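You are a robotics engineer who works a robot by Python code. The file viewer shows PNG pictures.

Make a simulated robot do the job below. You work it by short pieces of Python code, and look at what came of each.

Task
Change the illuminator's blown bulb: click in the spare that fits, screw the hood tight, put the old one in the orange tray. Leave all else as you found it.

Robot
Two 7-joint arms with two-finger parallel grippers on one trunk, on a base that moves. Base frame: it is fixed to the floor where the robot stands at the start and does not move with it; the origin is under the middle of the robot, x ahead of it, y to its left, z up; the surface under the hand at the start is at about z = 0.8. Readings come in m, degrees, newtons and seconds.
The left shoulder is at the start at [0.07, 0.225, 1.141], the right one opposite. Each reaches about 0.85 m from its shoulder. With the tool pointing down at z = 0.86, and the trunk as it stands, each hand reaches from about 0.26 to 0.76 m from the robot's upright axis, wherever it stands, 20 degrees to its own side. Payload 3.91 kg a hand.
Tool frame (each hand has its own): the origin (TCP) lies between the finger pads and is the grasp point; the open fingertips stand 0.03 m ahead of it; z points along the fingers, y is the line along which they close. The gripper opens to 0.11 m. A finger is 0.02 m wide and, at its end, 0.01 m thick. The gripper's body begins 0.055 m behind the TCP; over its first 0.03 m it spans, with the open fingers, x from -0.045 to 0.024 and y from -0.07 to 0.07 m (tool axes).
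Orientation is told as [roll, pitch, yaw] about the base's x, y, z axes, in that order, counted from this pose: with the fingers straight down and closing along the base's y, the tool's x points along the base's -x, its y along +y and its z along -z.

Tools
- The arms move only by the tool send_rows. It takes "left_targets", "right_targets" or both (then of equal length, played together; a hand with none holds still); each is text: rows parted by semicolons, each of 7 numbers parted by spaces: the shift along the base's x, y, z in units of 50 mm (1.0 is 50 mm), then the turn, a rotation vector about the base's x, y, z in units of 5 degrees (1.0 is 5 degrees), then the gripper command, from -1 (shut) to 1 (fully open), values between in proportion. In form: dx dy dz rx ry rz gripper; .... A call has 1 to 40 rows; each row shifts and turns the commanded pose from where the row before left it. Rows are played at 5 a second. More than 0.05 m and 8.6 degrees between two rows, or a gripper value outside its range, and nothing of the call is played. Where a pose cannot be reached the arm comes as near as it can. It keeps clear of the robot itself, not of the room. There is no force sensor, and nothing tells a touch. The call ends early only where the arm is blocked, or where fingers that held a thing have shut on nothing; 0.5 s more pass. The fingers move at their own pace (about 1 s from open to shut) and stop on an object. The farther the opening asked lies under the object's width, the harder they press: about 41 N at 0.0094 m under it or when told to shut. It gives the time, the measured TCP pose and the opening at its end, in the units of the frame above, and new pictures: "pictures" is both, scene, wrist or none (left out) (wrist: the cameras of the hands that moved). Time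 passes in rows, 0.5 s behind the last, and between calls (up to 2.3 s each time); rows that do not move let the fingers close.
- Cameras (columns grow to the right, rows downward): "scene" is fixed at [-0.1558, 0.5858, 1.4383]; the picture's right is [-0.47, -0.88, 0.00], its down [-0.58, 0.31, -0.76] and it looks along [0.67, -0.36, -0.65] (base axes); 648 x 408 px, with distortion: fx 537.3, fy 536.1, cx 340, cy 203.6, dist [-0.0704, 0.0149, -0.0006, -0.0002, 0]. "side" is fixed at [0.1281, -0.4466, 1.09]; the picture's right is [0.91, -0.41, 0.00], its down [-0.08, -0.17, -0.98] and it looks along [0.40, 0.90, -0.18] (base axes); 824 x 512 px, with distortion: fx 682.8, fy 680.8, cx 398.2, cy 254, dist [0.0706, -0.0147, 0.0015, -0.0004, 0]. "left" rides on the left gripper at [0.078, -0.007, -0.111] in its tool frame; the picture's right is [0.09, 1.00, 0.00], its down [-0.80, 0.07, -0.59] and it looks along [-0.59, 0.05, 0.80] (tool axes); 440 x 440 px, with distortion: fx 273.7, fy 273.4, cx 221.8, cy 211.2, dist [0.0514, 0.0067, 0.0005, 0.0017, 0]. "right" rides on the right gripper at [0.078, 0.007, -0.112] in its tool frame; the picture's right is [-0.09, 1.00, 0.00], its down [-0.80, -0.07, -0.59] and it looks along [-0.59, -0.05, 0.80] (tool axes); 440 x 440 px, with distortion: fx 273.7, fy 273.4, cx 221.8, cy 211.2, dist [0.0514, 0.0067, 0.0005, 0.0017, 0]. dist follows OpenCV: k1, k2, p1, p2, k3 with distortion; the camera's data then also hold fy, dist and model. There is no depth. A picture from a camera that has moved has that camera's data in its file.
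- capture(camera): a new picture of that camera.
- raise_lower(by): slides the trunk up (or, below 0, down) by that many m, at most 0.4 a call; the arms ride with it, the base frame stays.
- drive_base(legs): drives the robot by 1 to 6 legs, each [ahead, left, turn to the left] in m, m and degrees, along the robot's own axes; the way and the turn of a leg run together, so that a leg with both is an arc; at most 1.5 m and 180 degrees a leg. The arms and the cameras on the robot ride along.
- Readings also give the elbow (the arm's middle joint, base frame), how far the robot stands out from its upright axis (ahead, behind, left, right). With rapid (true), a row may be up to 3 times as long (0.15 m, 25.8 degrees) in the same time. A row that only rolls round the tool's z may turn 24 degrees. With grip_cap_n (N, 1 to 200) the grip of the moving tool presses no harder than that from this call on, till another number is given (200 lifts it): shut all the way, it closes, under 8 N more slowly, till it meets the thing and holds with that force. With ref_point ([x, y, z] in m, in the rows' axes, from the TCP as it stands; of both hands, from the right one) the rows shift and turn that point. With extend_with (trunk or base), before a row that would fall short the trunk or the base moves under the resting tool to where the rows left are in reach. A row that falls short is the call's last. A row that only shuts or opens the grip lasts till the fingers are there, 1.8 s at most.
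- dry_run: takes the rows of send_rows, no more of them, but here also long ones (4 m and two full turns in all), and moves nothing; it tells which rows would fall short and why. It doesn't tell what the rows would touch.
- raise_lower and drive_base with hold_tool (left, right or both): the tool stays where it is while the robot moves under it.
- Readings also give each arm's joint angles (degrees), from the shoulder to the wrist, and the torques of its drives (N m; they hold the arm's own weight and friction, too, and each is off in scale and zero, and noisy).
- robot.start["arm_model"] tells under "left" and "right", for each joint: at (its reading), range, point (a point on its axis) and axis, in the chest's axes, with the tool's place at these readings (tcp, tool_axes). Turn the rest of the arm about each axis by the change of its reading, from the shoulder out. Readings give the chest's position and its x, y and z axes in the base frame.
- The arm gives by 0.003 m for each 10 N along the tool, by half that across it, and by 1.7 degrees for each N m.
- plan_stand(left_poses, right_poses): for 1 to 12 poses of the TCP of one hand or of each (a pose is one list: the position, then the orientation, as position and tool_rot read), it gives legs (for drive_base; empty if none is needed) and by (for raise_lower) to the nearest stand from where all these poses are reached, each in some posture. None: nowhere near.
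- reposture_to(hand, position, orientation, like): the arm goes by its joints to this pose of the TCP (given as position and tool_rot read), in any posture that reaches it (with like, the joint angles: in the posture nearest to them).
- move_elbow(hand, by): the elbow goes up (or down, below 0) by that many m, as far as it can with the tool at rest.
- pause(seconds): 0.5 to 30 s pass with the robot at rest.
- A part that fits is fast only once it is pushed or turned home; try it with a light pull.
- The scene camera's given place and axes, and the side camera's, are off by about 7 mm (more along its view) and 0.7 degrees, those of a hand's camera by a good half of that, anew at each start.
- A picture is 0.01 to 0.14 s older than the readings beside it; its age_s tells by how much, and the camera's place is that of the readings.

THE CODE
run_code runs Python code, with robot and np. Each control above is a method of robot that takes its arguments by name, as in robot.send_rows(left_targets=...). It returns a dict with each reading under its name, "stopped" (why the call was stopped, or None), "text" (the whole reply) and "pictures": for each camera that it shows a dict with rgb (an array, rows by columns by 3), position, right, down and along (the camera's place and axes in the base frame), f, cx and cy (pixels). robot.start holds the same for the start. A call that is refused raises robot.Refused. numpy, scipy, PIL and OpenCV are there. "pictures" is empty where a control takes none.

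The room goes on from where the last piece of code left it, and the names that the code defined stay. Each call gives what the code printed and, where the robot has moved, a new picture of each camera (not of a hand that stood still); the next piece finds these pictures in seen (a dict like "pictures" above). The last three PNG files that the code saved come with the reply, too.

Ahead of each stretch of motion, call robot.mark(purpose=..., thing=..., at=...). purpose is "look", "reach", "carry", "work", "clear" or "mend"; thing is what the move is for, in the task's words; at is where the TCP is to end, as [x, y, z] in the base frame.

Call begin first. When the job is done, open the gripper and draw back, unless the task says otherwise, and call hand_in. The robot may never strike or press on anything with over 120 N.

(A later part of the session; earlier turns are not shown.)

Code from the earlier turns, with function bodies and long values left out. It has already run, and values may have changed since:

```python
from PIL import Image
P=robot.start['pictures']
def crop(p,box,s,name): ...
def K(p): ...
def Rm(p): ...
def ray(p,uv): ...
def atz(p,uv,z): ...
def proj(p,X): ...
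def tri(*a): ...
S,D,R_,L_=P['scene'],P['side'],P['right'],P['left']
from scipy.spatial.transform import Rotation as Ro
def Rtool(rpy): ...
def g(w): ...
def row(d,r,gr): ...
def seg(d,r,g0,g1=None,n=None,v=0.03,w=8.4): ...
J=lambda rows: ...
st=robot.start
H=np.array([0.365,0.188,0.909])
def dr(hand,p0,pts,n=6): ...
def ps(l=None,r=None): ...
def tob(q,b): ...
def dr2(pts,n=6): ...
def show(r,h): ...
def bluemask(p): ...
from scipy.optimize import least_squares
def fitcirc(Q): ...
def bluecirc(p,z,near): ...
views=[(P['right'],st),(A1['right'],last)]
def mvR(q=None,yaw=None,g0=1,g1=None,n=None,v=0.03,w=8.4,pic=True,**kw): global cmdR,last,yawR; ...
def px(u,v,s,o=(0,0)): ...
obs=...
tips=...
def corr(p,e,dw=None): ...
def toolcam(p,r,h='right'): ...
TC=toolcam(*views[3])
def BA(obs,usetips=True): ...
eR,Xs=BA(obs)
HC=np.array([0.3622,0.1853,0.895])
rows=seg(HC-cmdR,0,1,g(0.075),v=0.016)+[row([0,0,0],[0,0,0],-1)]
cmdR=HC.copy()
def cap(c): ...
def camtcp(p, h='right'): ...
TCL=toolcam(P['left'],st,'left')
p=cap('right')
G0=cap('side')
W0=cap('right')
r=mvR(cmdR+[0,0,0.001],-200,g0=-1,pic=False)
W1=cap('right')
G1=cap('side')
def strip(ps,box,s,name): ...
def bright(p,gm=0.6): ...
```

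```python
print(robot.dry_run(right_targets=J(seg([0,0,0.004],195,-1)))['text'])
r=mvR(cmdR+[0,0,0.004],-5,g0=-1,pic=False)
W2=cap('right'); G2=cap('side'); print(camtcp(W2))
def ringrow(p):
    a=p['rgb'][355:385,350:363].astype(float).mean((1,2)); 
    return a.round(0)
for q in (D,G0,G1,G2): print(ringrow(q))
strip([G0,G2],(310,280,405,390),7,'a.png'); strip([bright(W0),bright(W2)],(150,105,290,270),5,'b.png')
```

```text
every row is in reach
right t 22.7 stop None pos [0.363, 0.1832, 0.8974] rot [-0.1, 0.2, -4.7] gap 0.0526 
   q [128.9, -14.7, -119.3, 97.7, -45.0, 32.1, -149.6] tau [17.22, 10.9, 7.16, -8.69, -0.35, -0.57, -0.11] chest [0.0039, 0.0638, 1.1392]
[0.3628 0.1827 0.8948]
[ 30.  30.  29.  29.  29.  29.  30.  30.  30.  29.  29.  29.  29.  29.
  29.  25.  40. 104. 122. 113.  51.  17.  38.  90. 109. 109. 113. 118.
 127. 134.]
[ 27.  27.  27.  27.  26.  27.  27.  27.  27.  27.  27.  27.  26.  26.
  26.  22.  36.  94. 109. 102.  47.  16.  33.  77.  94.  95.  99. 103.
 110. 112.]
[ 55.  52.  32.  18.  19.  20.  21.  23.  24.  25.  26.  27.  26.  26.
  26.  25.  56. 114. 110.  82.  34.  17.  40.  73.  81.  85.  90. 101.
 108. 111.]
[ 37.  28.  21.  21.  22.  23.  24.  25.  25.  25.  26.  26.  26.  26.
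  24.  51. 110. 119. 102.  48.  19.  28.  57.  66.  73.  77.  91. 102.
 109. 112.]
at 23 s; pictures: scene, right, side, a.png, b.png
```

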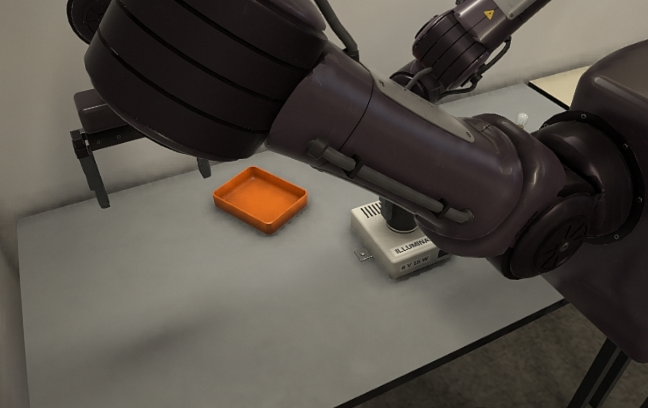

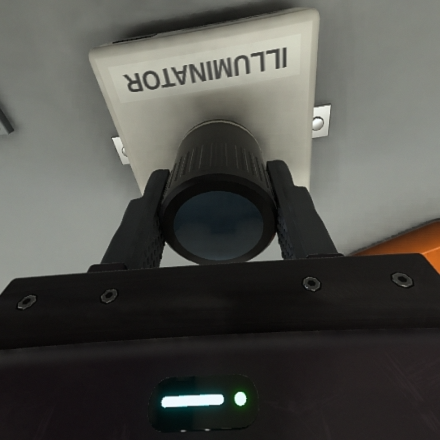

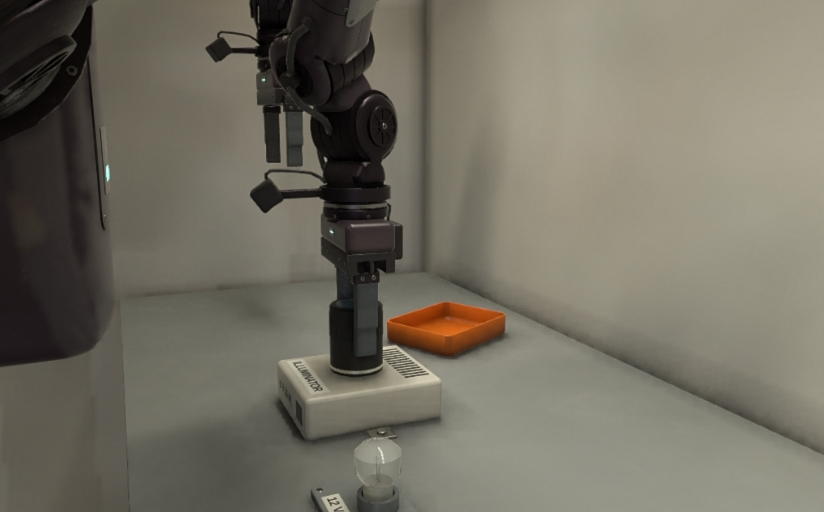

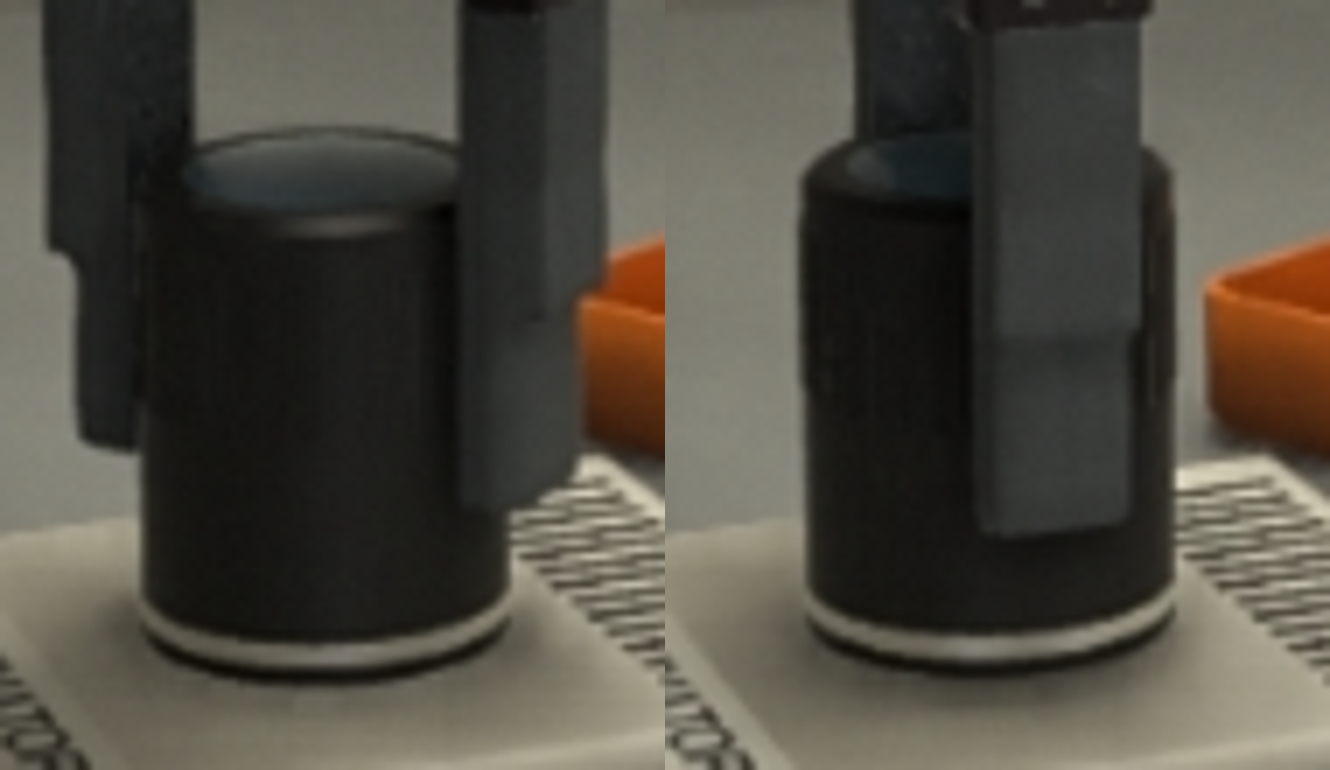

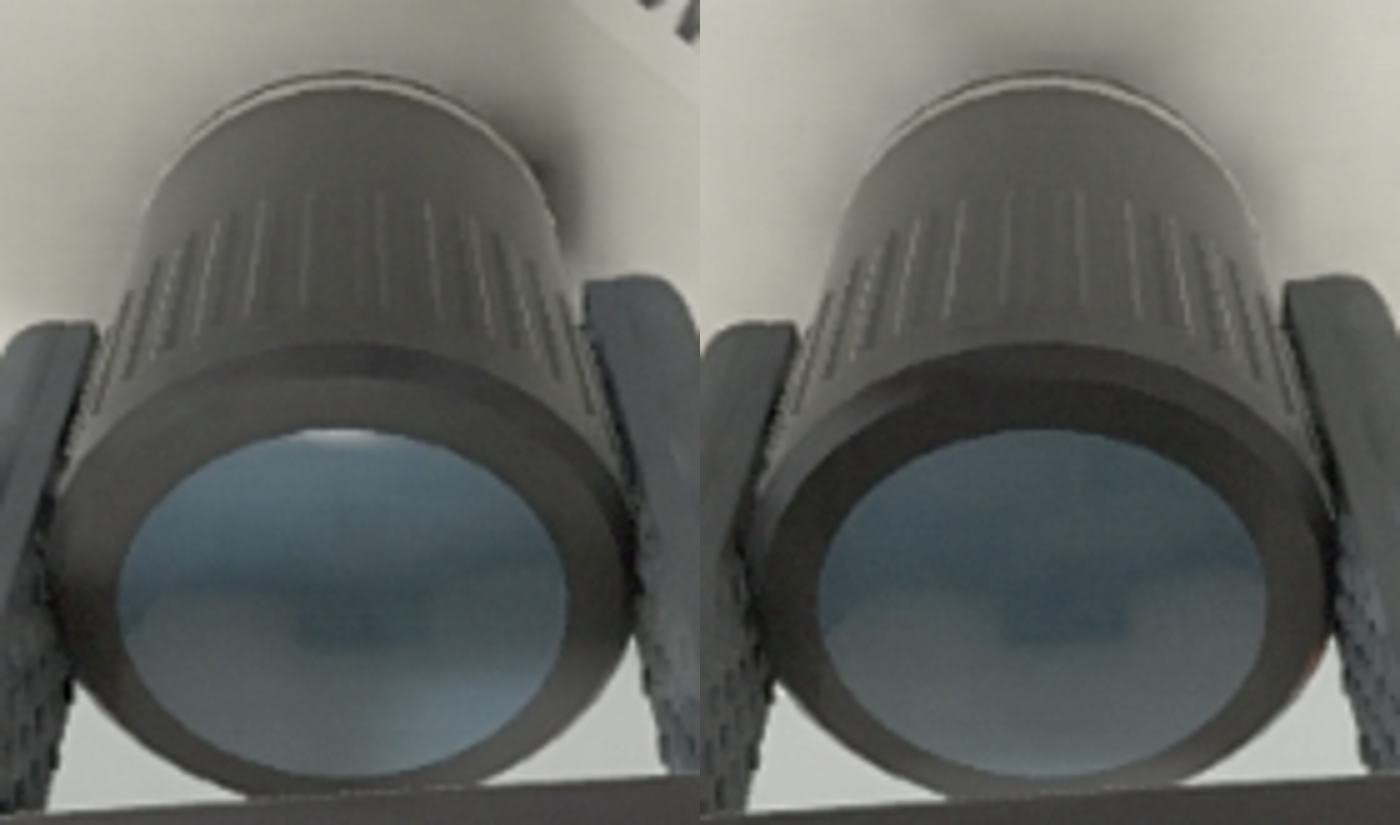

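```python
Z3=[0,0,0]
robot.mark(purpose='work',thing='hood',at=[0.362,0.184,0.897])
go=g(0.075)
rows=[row([0,0,-0.0035],Z3,-1),row(Z3,Z3,go)]+seg(Z3,-315,go,w=22.6)+[row(Z3,Z3,-1)]
print(robot.dry_run(right_targets=J(rows))['text'])
r=robot.send_rows(right_targets=J(rows)); cmdR=cmdR+[0,0,-0.0035]; yawR=-320.; show(r,'right')
G3=cap('side'); W3=cap('right'); print(camtcp(W3)); print(ringrow(G3))
if not r['stopped']:
    rows=seg([0,0,0.003],24,-1,n=3)+seg([0,0,0.001],126,-1,n=15)
    r=robot.send_rows(right_targets=J(rows)); cmdR=cmdR+[0,0,0.004]; yawR+=150; show(r,'right')
    G4=cap('side'); W4=cap('right'); print(camtcp(W4)); print(ringrow(G4))
    strip([G0,G3,G4],(310,280,405,390),5,'a.png')
```

```text
every row is in reach
right t 27.8 stop None pos [0.3622, 0.1832, 0.9001] rot [0.0, 0.2, 40.1] gap 0.0536 
   q [110.7, -9.2, -104.2, 92.7, -71.4, 19.6, 152.3] tau [13.73, 3.73, 6.08, -1.9, -0.69, 0.05, -0.08] chest [0.0041, 0.063, 1.1408]
[0.3636 0.185  0.8978]
[ 26.  26.  26.  26.  26.  26.  26.  26.  25.  26.  26.  26.  25.  24.
  23.  43.  95. 103.  90.  44.  17.  26.  58.  67.  72.  75.  87.  95.
 101. 104.]
right t 31.8 stop None pos [0.3623, 0.1828, 0.8992] rot [0.0, 0.2, -169.9] gap 0.0536 
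   q [130.7, -15.2, -120.2, 98.5, -42.7, 32.5, 17.0] tau [16.88, 10.36, 6.19, -7.48, -0.3, -0.22, -0.11] chest [0.0053, 0.0644, 1.1398]
[0.3622 0.1838 0.8978]
[ 24.  24.  25.  25.  25.  26.  26.  26.  25.  26.  26.  26.  26.  24.
  34.  85. 121. 119.  79.  28.  25.  52.  62.  68.  74.  79.  92. 101.
 108. 112.]
at 32 s; pictures: scene, right, side, a.png
```

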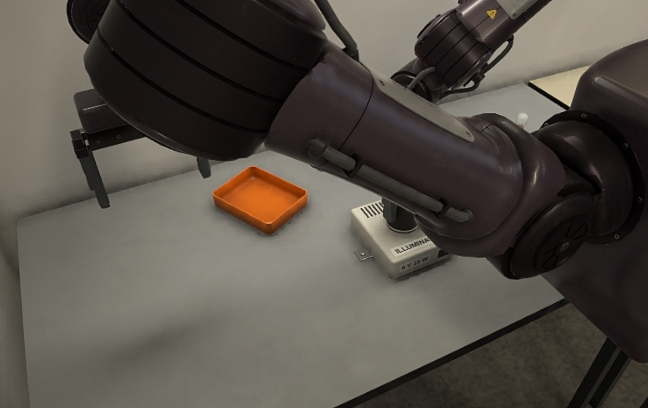

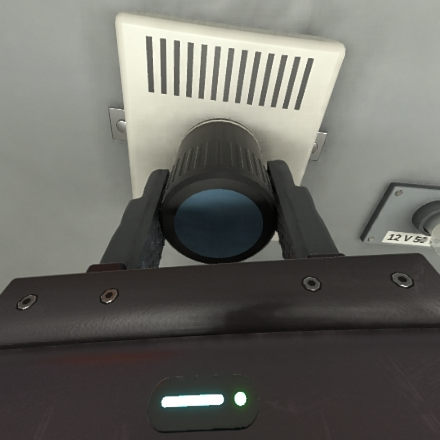

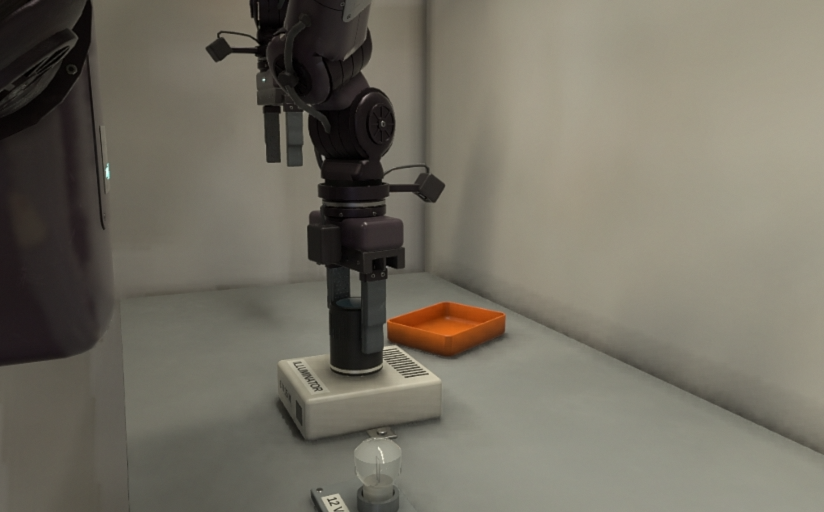

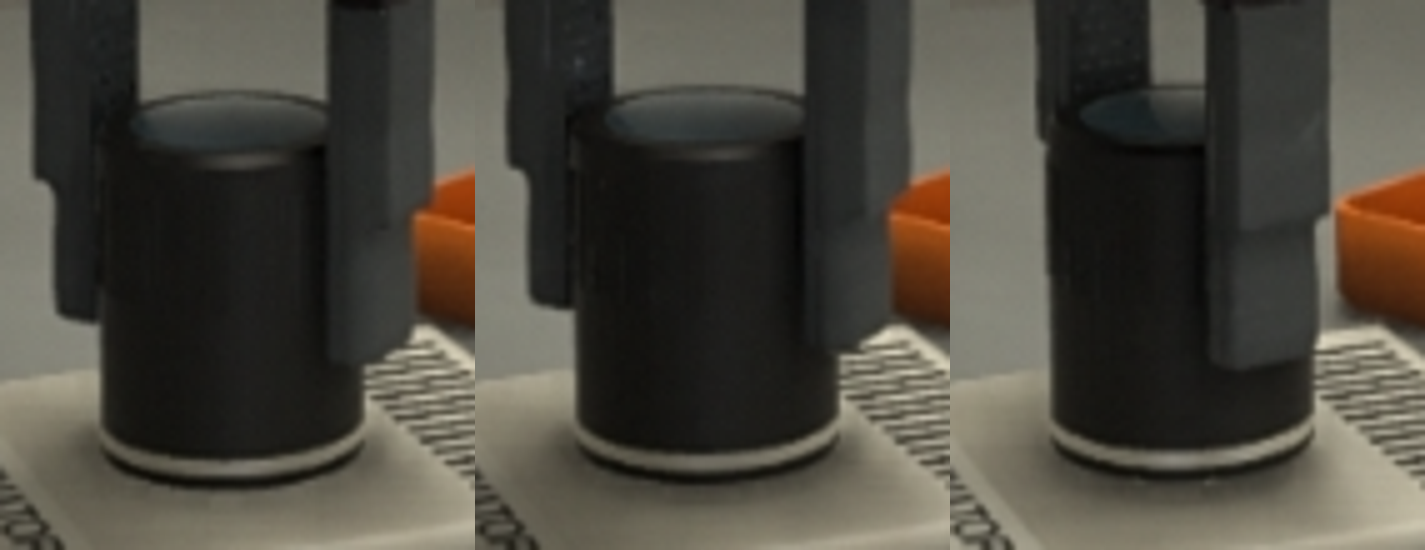

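```python
r=mvR(cmdR+[0,0,0.0007],-2,g0=-1,pic=False)
G5=cap('side'); W5=cap('right'); print(camtcp(W5),cmdR); print(ringrow(G5))
strip([G0,G4,G5],(310,280,405,390),5,'a.png')
```

```text
right t 36.1 stop None pos [0.3623, 0.1831, 0.8982] rot [0.0, 0.2, -2.1] gap 0.0536 
   q [130.2, -14.9, -120.0, 98.0, -43.4, 33.0, -151.7] tau [16.6, 10.19, 5.64, -6.67, -0.35, -0.14, -0.12] chest [0.0051, 0.0647, 1.1394]
[0.3611 0.1836 0.899 ] [0.3622 0.1853 0.9012]
[ 22.  23.  24.  25.  26.  26.  26.  26.  27.  26.  26.  27.  26.  27.
  64. 119. 122. 106.  39.  21.  42.  56.  62.  72.  78.  83.  93. 103.
 109. 113.]
at 36 s; pictures: scene, right, side, a.png
```

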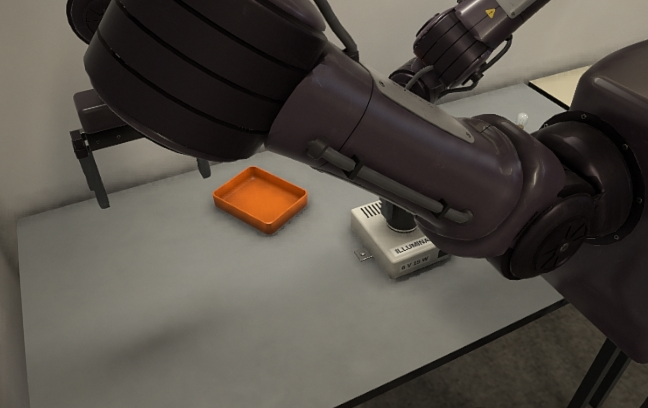

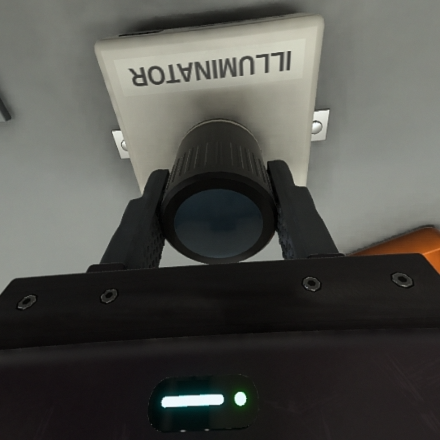

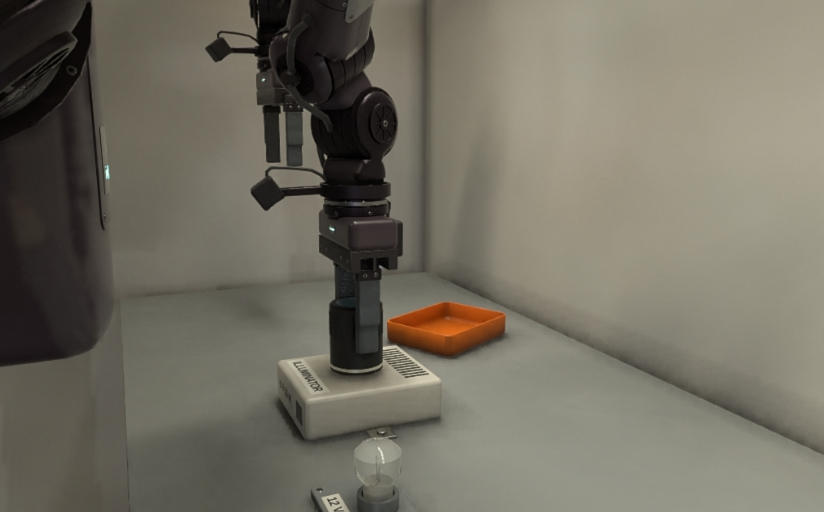

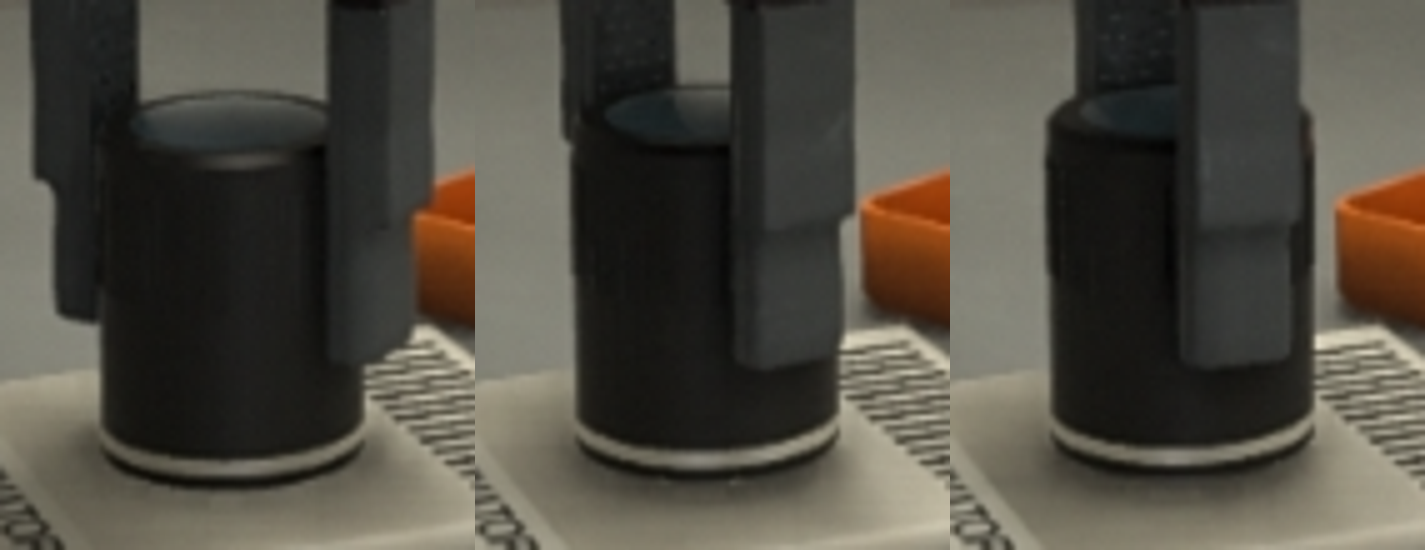

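```python
def ringpos(p):
    a=p['rgb'][345:385,350:363].astype(float).mean((1,2))
    # upper edge of the hood's bright ring
    for i in range(12,39):
        if a[i]<65<=a[i+1]: return round(345+i+(65-a[i])/(a[i+1]-a[i]),2)
print([ringpos(q) for q in (D,G0,G1,G2,G3,G4,G5)])
rows=[row([0,0,-0.004],Z3,-1),row(Z3,Z3,go)]+seg(Z3,-318,go,w=23)+[row(Z3,Z3,-1)]
r=robot.send_rows(right_targets=J(rows)); cmdR=cmdR+[0,0,-0.004]; yawR=-320.; show(r,'right')
G6=cap('side'); W6=cap('right'); print(camtcp(W6),ringpos(G6))
if not r['stopped']:
    rows=seg([0,0,0.0035],24,-1,n=3)+seg([0,0,0.001],126,-1,n=15)
    r=robot.send_rows(right_targets=J(rows)); cmdR=cmdR+[0,0,0.0045]; yawR+=150; show(r,'right')
    G7=cap('side'); W7=cap('right'); print(camtcp(W7),cmdR,ringpos(G7)); print(ringrow(G7))
    strip([G0,G6,G7],(310,280,405,390),5,'a.png')
```

```text
[np.float64(371.39), np.float64(371.5), np.float64(371.16), np.float64(370.24), np.float64(370.43), np.float64(369.6), np.float64(369.01)]
right t 41.2 stop None pos [0.3635, 0.1845, 0.8992] rot [0.0, 0.3, 39.9] gap 0.053 
   q [109.8, -8.9, -103.3, 92.6, -72.6, 18.8, 152.1] tau [14.64, 3.64, 6.93, -2.31, -0.78, 0.13, -0.01] chest [0.005, 0.0646, 1.1397]
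[0.3626 0.1838 0.8974] 369.17
right t 45.2 stop None pos [0.3611, 0.1831, 0.8999] rot [0.0, 0.2, -170.0] gap 0.053 
   q [129.5, -14.6, -119.2, 98.2, -44.8, 32.0, 15.9] tau [16.7, 10.87, 5.93, -8.14, -0.73, -0.42, -0.15] chest [0.0052, 0.0646, 1.1398]
[0.3613 0.1839 0.8981] [0.3622 0.1853 0.9017] 368.35
[ 24.  25.  25.  26.  26.  26.  26.  26.  26.  26.  26.  27.  23.  43.
 105. 125. 122.  53.  21.  25.  46.  57.  67.  76.  81.  86.  94. 102.
 109. 113.]
at 45 s; pictures: scene, right, side, a.png
```

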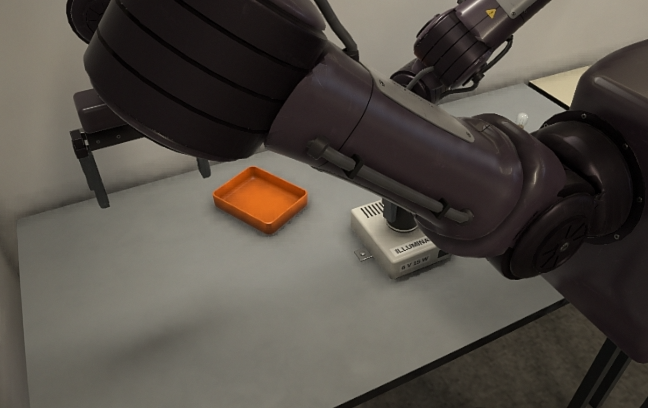

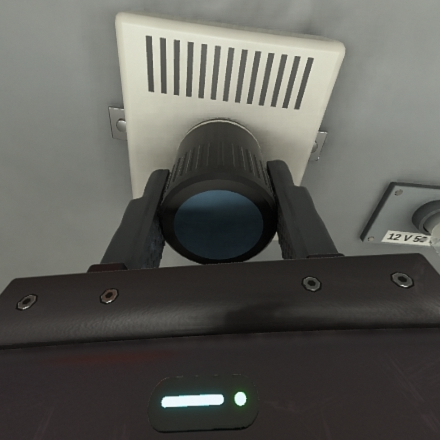

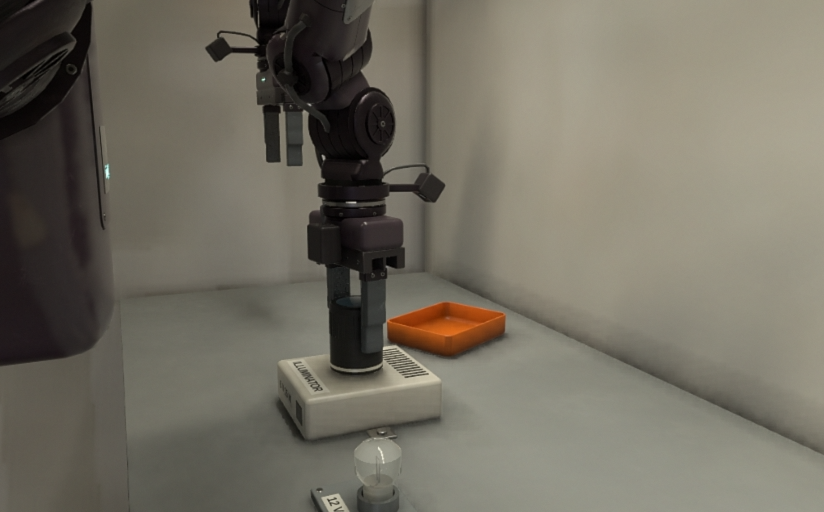

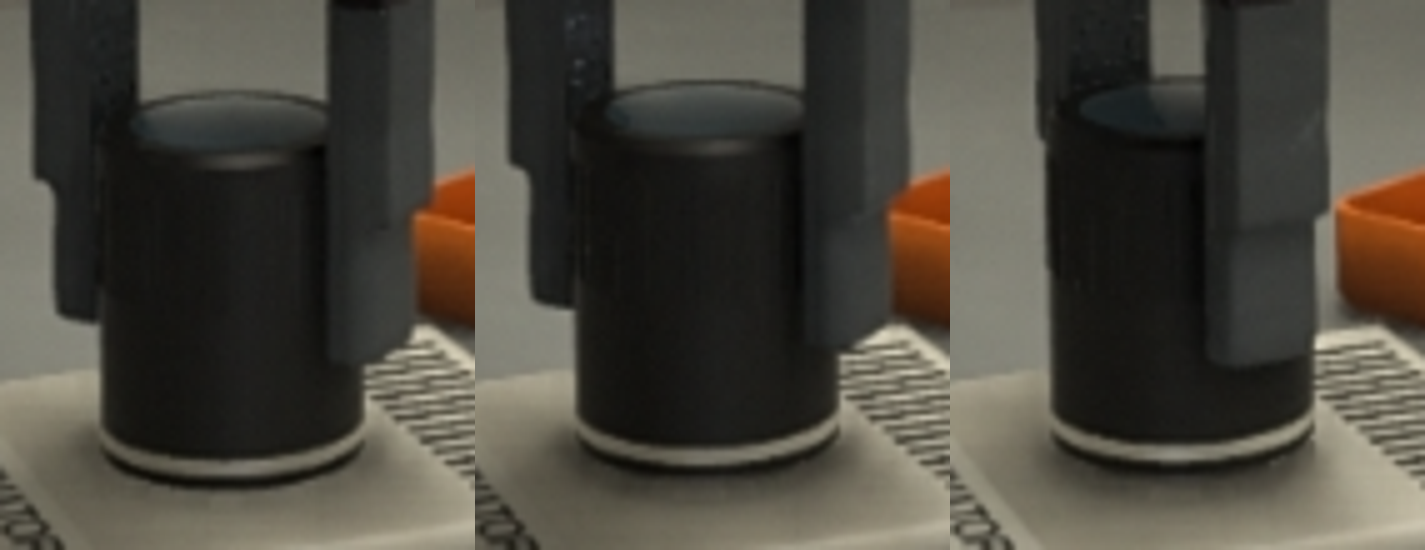

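```python
r=mvR(cmdR+[0,0,0.0007],-2,g0=-1,pic=False)
G8=cap('side'); W8=cap('right'); print(camtcp(W8),cmdR,ringpos(G8)); print(ringrow(G8))
strip([G0,G7,G8],(310,280,405,390),5,'a.png')
```

```text
right t 49.7 stop None pos [0.3641, 0.1835, 0.8994] rot [0.0, 0.2, -1.7] gap 0.053 
   q [130.5, -14.9, -119.9, 98.2, -43.2, 33.0, -151.6] tau [15.9, 10.4, 7.61, -6.45, -0.17, 0.58, -0.13] chest [0.0049, 0.0643, 1.1401]
[0.3629 0.1842 0.899 ] [0.3622 0.1853 0.9024] 367.74
[ 22.  22.  23.  23.  24.  25.  25.  25.  25.  25.  26.  23.  30.  78.
 117. 116.  64.  25.  25.  33.  48.  58.  67.  78.  83.  86.  95. 104.
 110. 113.]
at 50 s; pictures: scene, right, side, a.png
```

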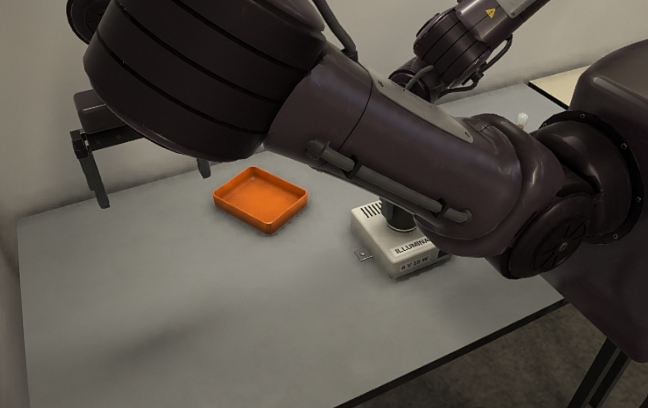

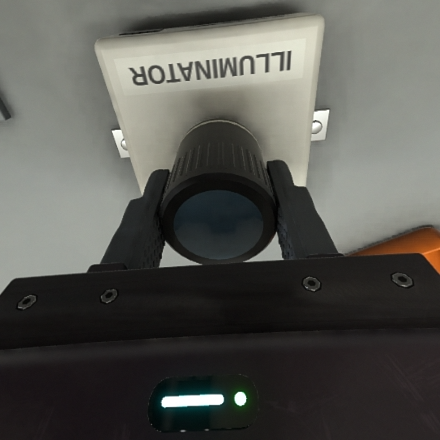

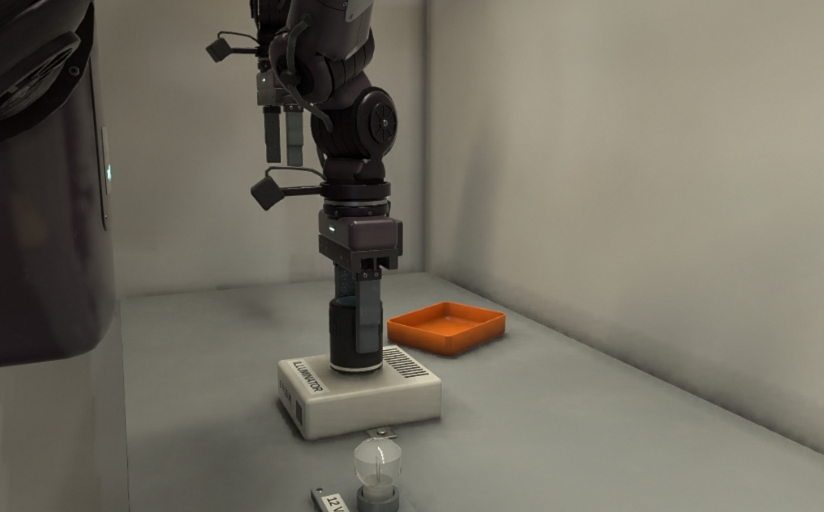

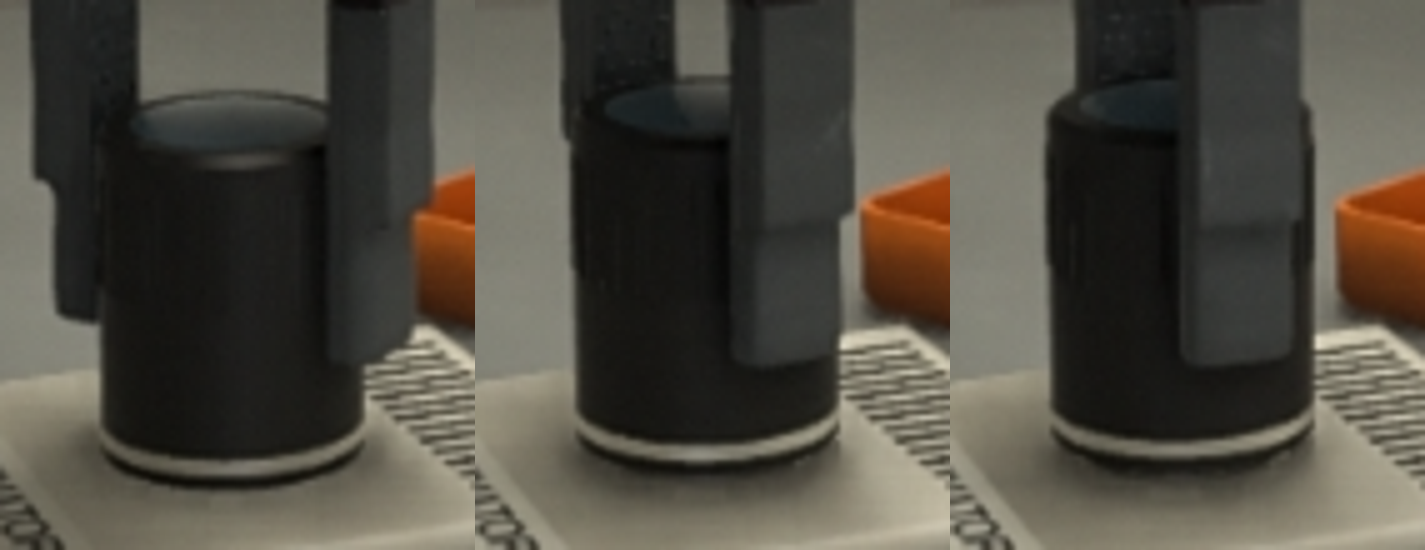

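```python
rows=[row([0,0,-0.0045],Z3,-1),row(Z3,Z3,go)]+seg(Z3,-318,go,w=23)+[row(Z3,Z3,-1)]
r=robot.send_rows(right_targets=J(rows)); cmdR=cmdR+[0,0,-0.0045]; yawR=-320.; show(r,'right')
G9=cap('side'); W9=cap('right'); print(camtcp(W9),ringpos(G9))
if not r['stopped']:
    rows=seg([0,0,0.005],33,-1,n=4)+seg(Z3,285,-1,w=15)
    r=robot.send_rows(right_targets=J(rows)); cmdR=cmdR+[0,0,0.005]; yawR+=318; show(r,'right')
    G10=cap('side'); W10=cap('right'); print(camtcp(W10),cmdR,ringpos(G10)); print(ringrow(G10))
    strip([G0,G9,G10],(310,280,405,390),5,'a.png')
```

```text
right t 54.8 stop None pos [0.3638, 0.1837, 0.8989] rot [0.0, 0.3, 40.2] gap 0.0529 
   q [109.4, -8.8, -102.8, 92.5, -73.3, 18.5, 151.6] tau [14.0, 4.98, 7.38, -2.12, -0.3, 0.13, -0.16] chest [0.0041, 0.0617, 1.1417]
[0.3616 0.1836 0.8985] 367.78
right t 59.9 stop None pos [0.3631, 0.1845, 0.903] rot [-0.3, 0.2, -2.1] gap 0.0529 
   q [130.2, -14.9, -119.5, 97.6, -44.3, 33.5, -152.0] tau [13.32, 7.76, 5.57, -4.32, 0.08, 0.09, -0.11] chest [0.0032, 0.0626, 1.1406]
[0.3638 0.1844 0.9027] [0.3622 0.1853 0.9029] 363.36
[ 25.  25.  25.  25.  26.  26.  26.  21.  40. 109. 121. 118.  48.  22.
  38.  55.  66.  69.  64.  53.  59.  69.  77.  86.  90.  93. 100. 108.
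 112. 114.]
at 60 s; pictures: scene, right, side, a.png
```

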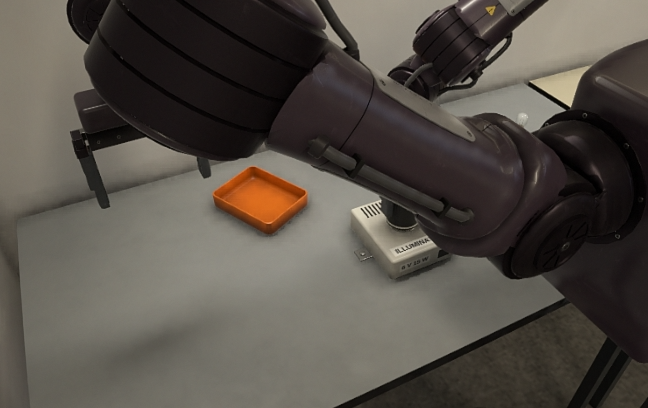

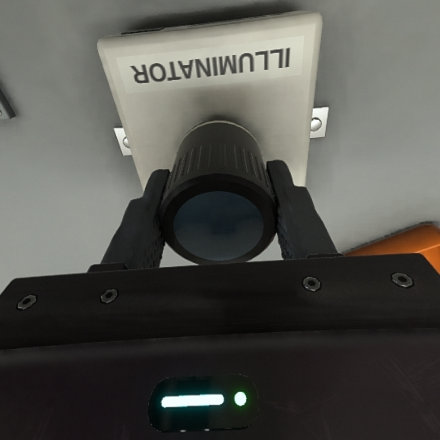

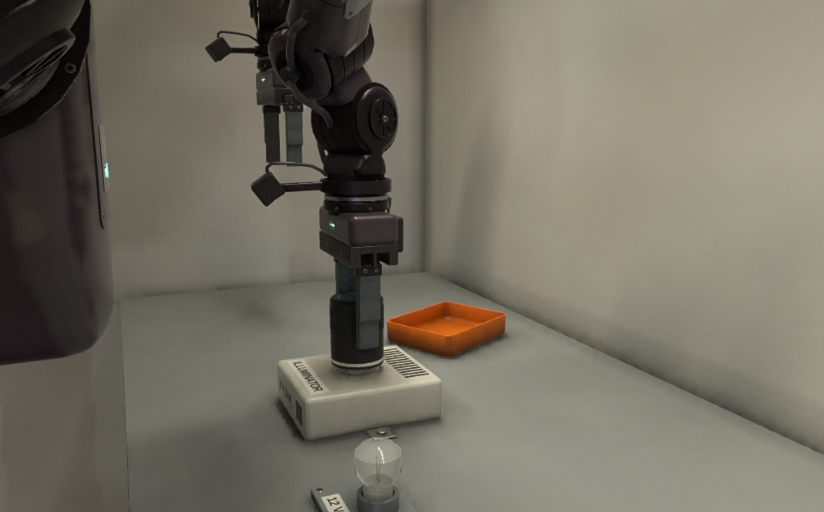

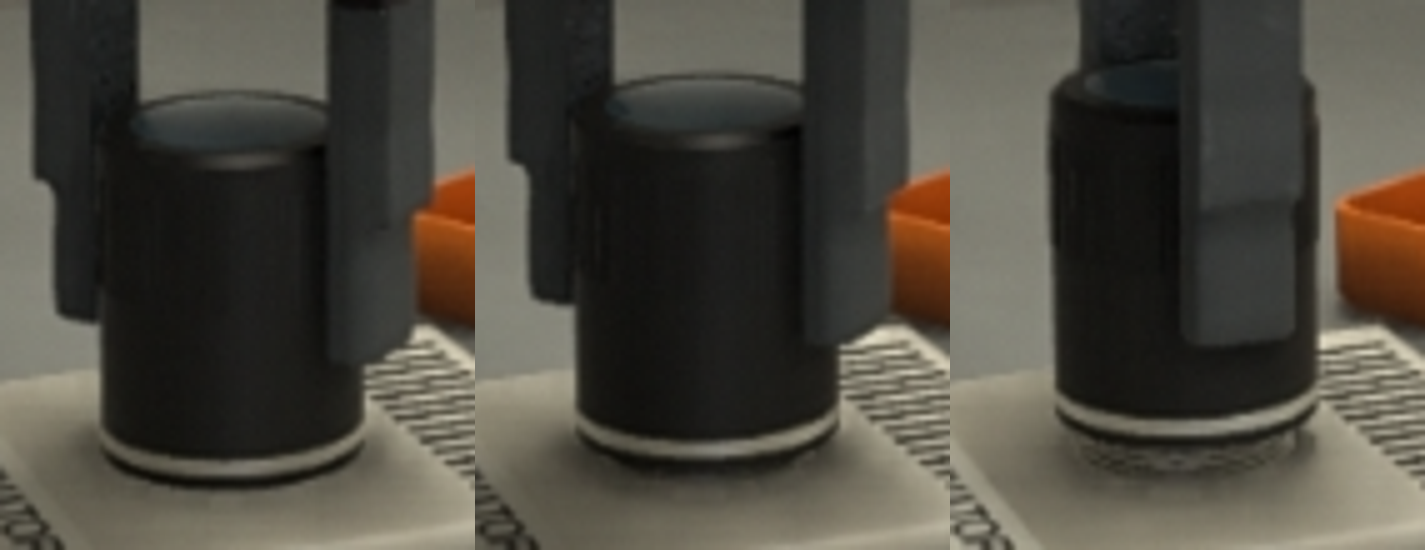

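```python
HOODFREE=cmdR.copy()
PARK=np.array([0.45,0.0,0.852])
robot.mark(purpose='carry',thing='hood',at=PARK.tolist())
rows=seg([-0.0004,0,0.015],0,-1,n=2)+seg([0,0,0.06],0,-1,n=4)
r=robot.send_rows(right_targets=J(rows)); cmdR=cmdR+[-0.0004,0,0.075]; show(r,'right')
G11=cap('side'); crop(G11,(310,270,405,390),9,'a.png')
```

```text
right t 61.5 stop None pos [0.3629, 0.1834, 0.9801] rot [-0.2, 0.1, -2.1] gap 0.0529 
   q [138.7, -10.8, -114.4, 97.5, -47.7, 42.8, -153.5] tau [11.58, 7.78, 4.59, -5.97, -0.04, 0.12, -0.1] chest [0.0029, 0.0624, 1.1406]
at 62 s; pictures: scene, right, side, a.png
```

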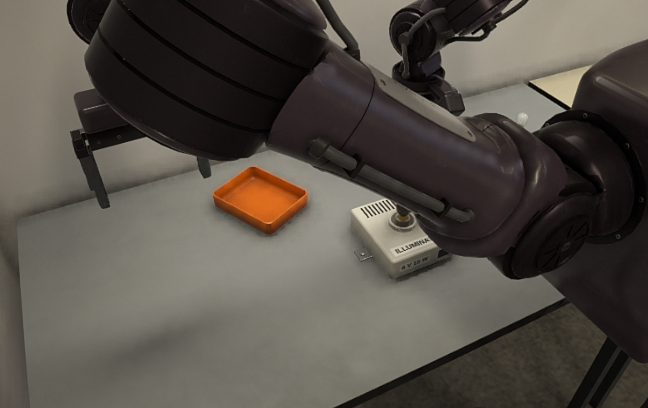

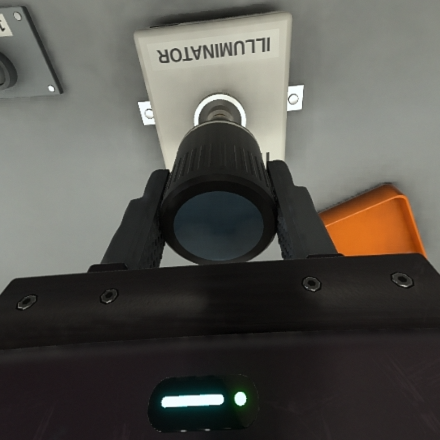

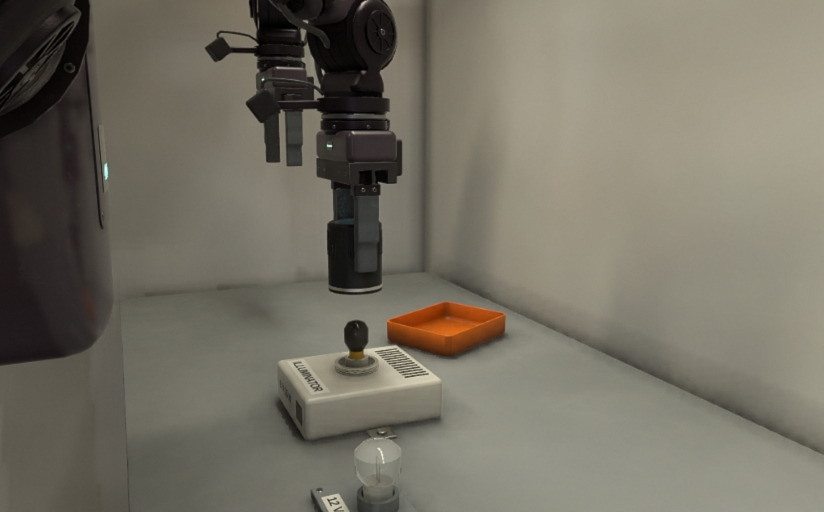

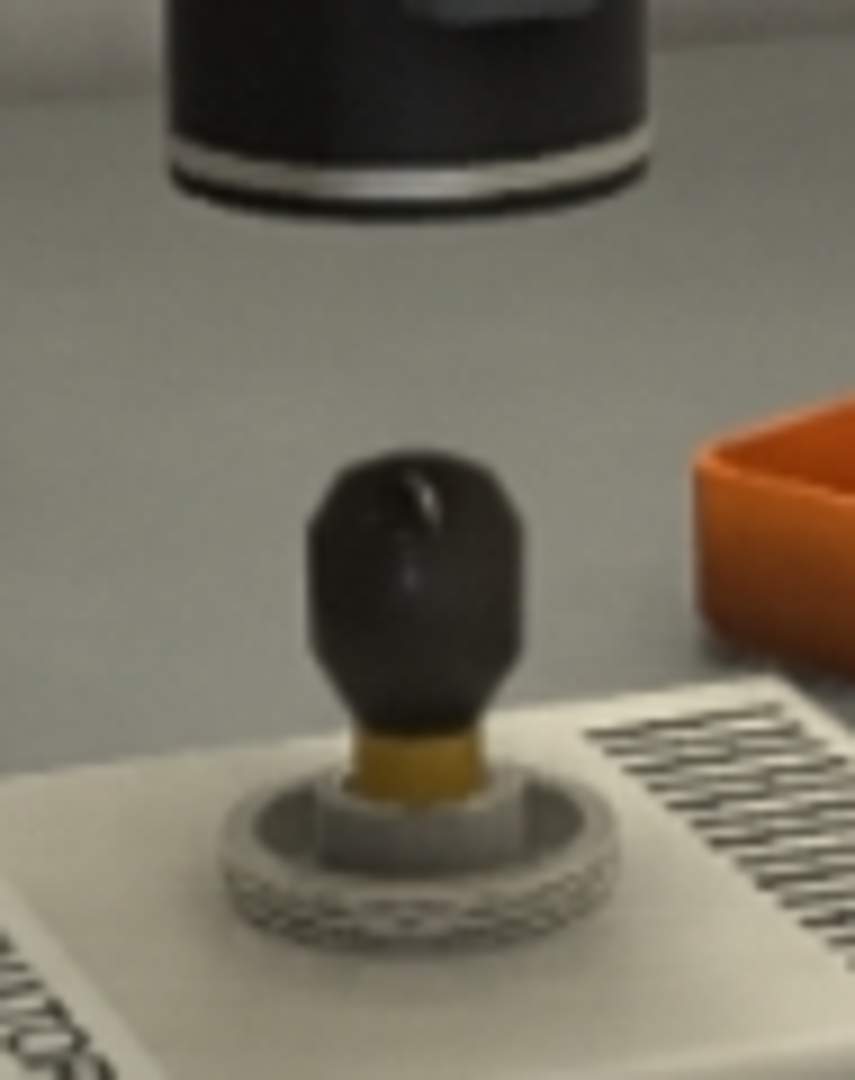

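```python
W11=cap('right'); views.append((W11,r))
q1=np.array([0.425,0.05,0.955]); q2=np.array([0.45,0.0,0.905]); q3=np.array([0.45,0.0,0.862])
rows=seg(q1-cmdR,-42,-1,n=5)+seg(q2-q1,-24,-1,n=3)+seg(q3-q2,0,-1,n=3)
t=robot.dry_run(right_targets=J(rows))['text']; print(t)
if t.startswith('every'):
    r=robot.send_rows(right_targets=J(rows)); cmdR=q3.copy(); yawR-=66; show(r,'right'); last=r
    G12=cap('side'); W12=cap('right'); print(camtcp(W12)); crop(G12,(470,330,620,512),6,'a.png')
```

```text
every row is in reach
right t 64.2 stop None pos [0.4513, -0.0026, 0.8637] rot [-0.2, 0.0, -67.9] gap 0.0529 
   q [120.5, 14.3, -129.7, 105.2, -52.7, 20.9, -114.9] tau [16.66, 1.92, 6.54, -2.76, 0.02, 0.01, -0.05] chest [0.0046, 0.0623, 1.1408]
[ 0.4503 -0.0005  0.8624]
at 64 s; pictures: scene, right, side, a.png
```

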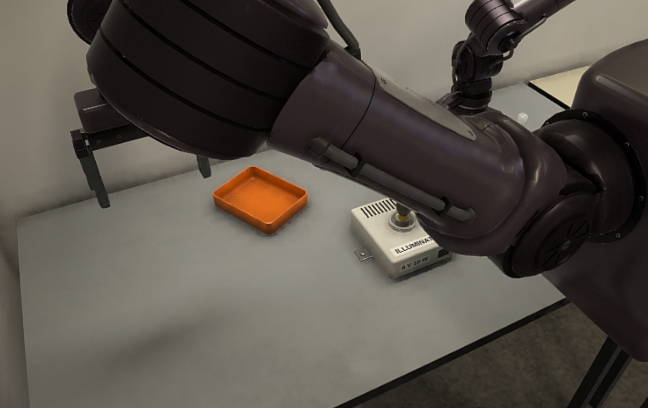

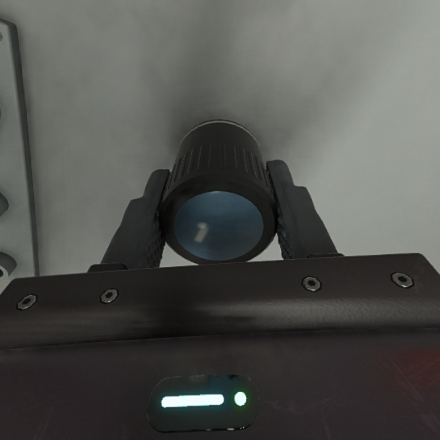

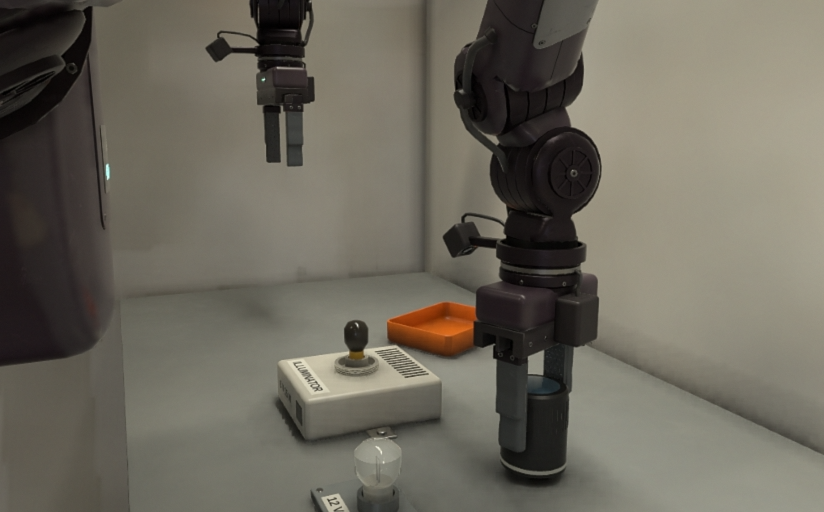

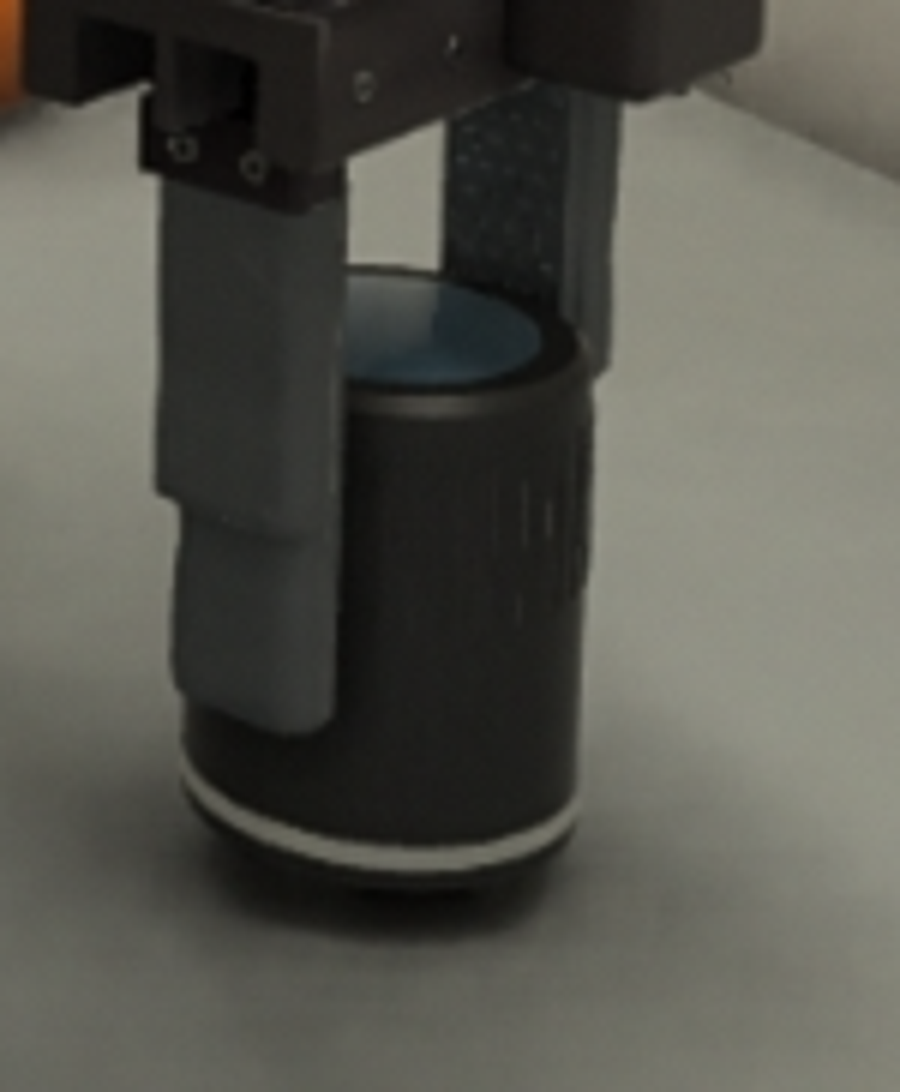

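```python
r=mvR([0.45,0,0.8505],g0=-1,n=3,pic=False)
G13=cap('side'); W13=cap('right'); print(camtcp(W13)); strip([G12,G13],(480,370,590,505),6,'a.png')
for q in (G12,G13): print(q['rgb'][465:495,530:538].astype(float).mean((1,2)).round(0))
print(proj(D,[[0.435,-0.022,0.812],[0.435,-0.022,0.8005]]))
```

```text
right t 65.1 stop None pos [0.4509, -0.0012, 0.8538] rot [-0.1, 0.1, -67.8] gap 0.0529 
   q [117.5, 15.3, -127.9, 104.5, -54.7, 18.6, -116.2] tau [14.8, 1.22, 5.98, -2.81, 0.14, -0.13, -0.1] chest [0.0042, 0.0619, 1.1406]
[ 0.4504 -0.0017  0.853 ]
[ 26.  26.  25.  25.  24.  42.  86. 105. 105.  88.  35.  21.  23.  10.
   7.  10.  13.  15.  18.  23.  31.  43.  58.  71.  74.  76.  79.  83.
  86.  86.]
[24. 24. 24. 24. 24. 24. 24. 24. 23. 24. 24. 24. 24. 24. 23. 20. 31. 76.
 93. 90. 75. 35. 14. 21. 49. 67. 69. 70. 74. 77.]
[[530.5831 475.1481]
 [530.1895 488.4647]]
at 65 s; pictures: scene, right, side, a.png
```

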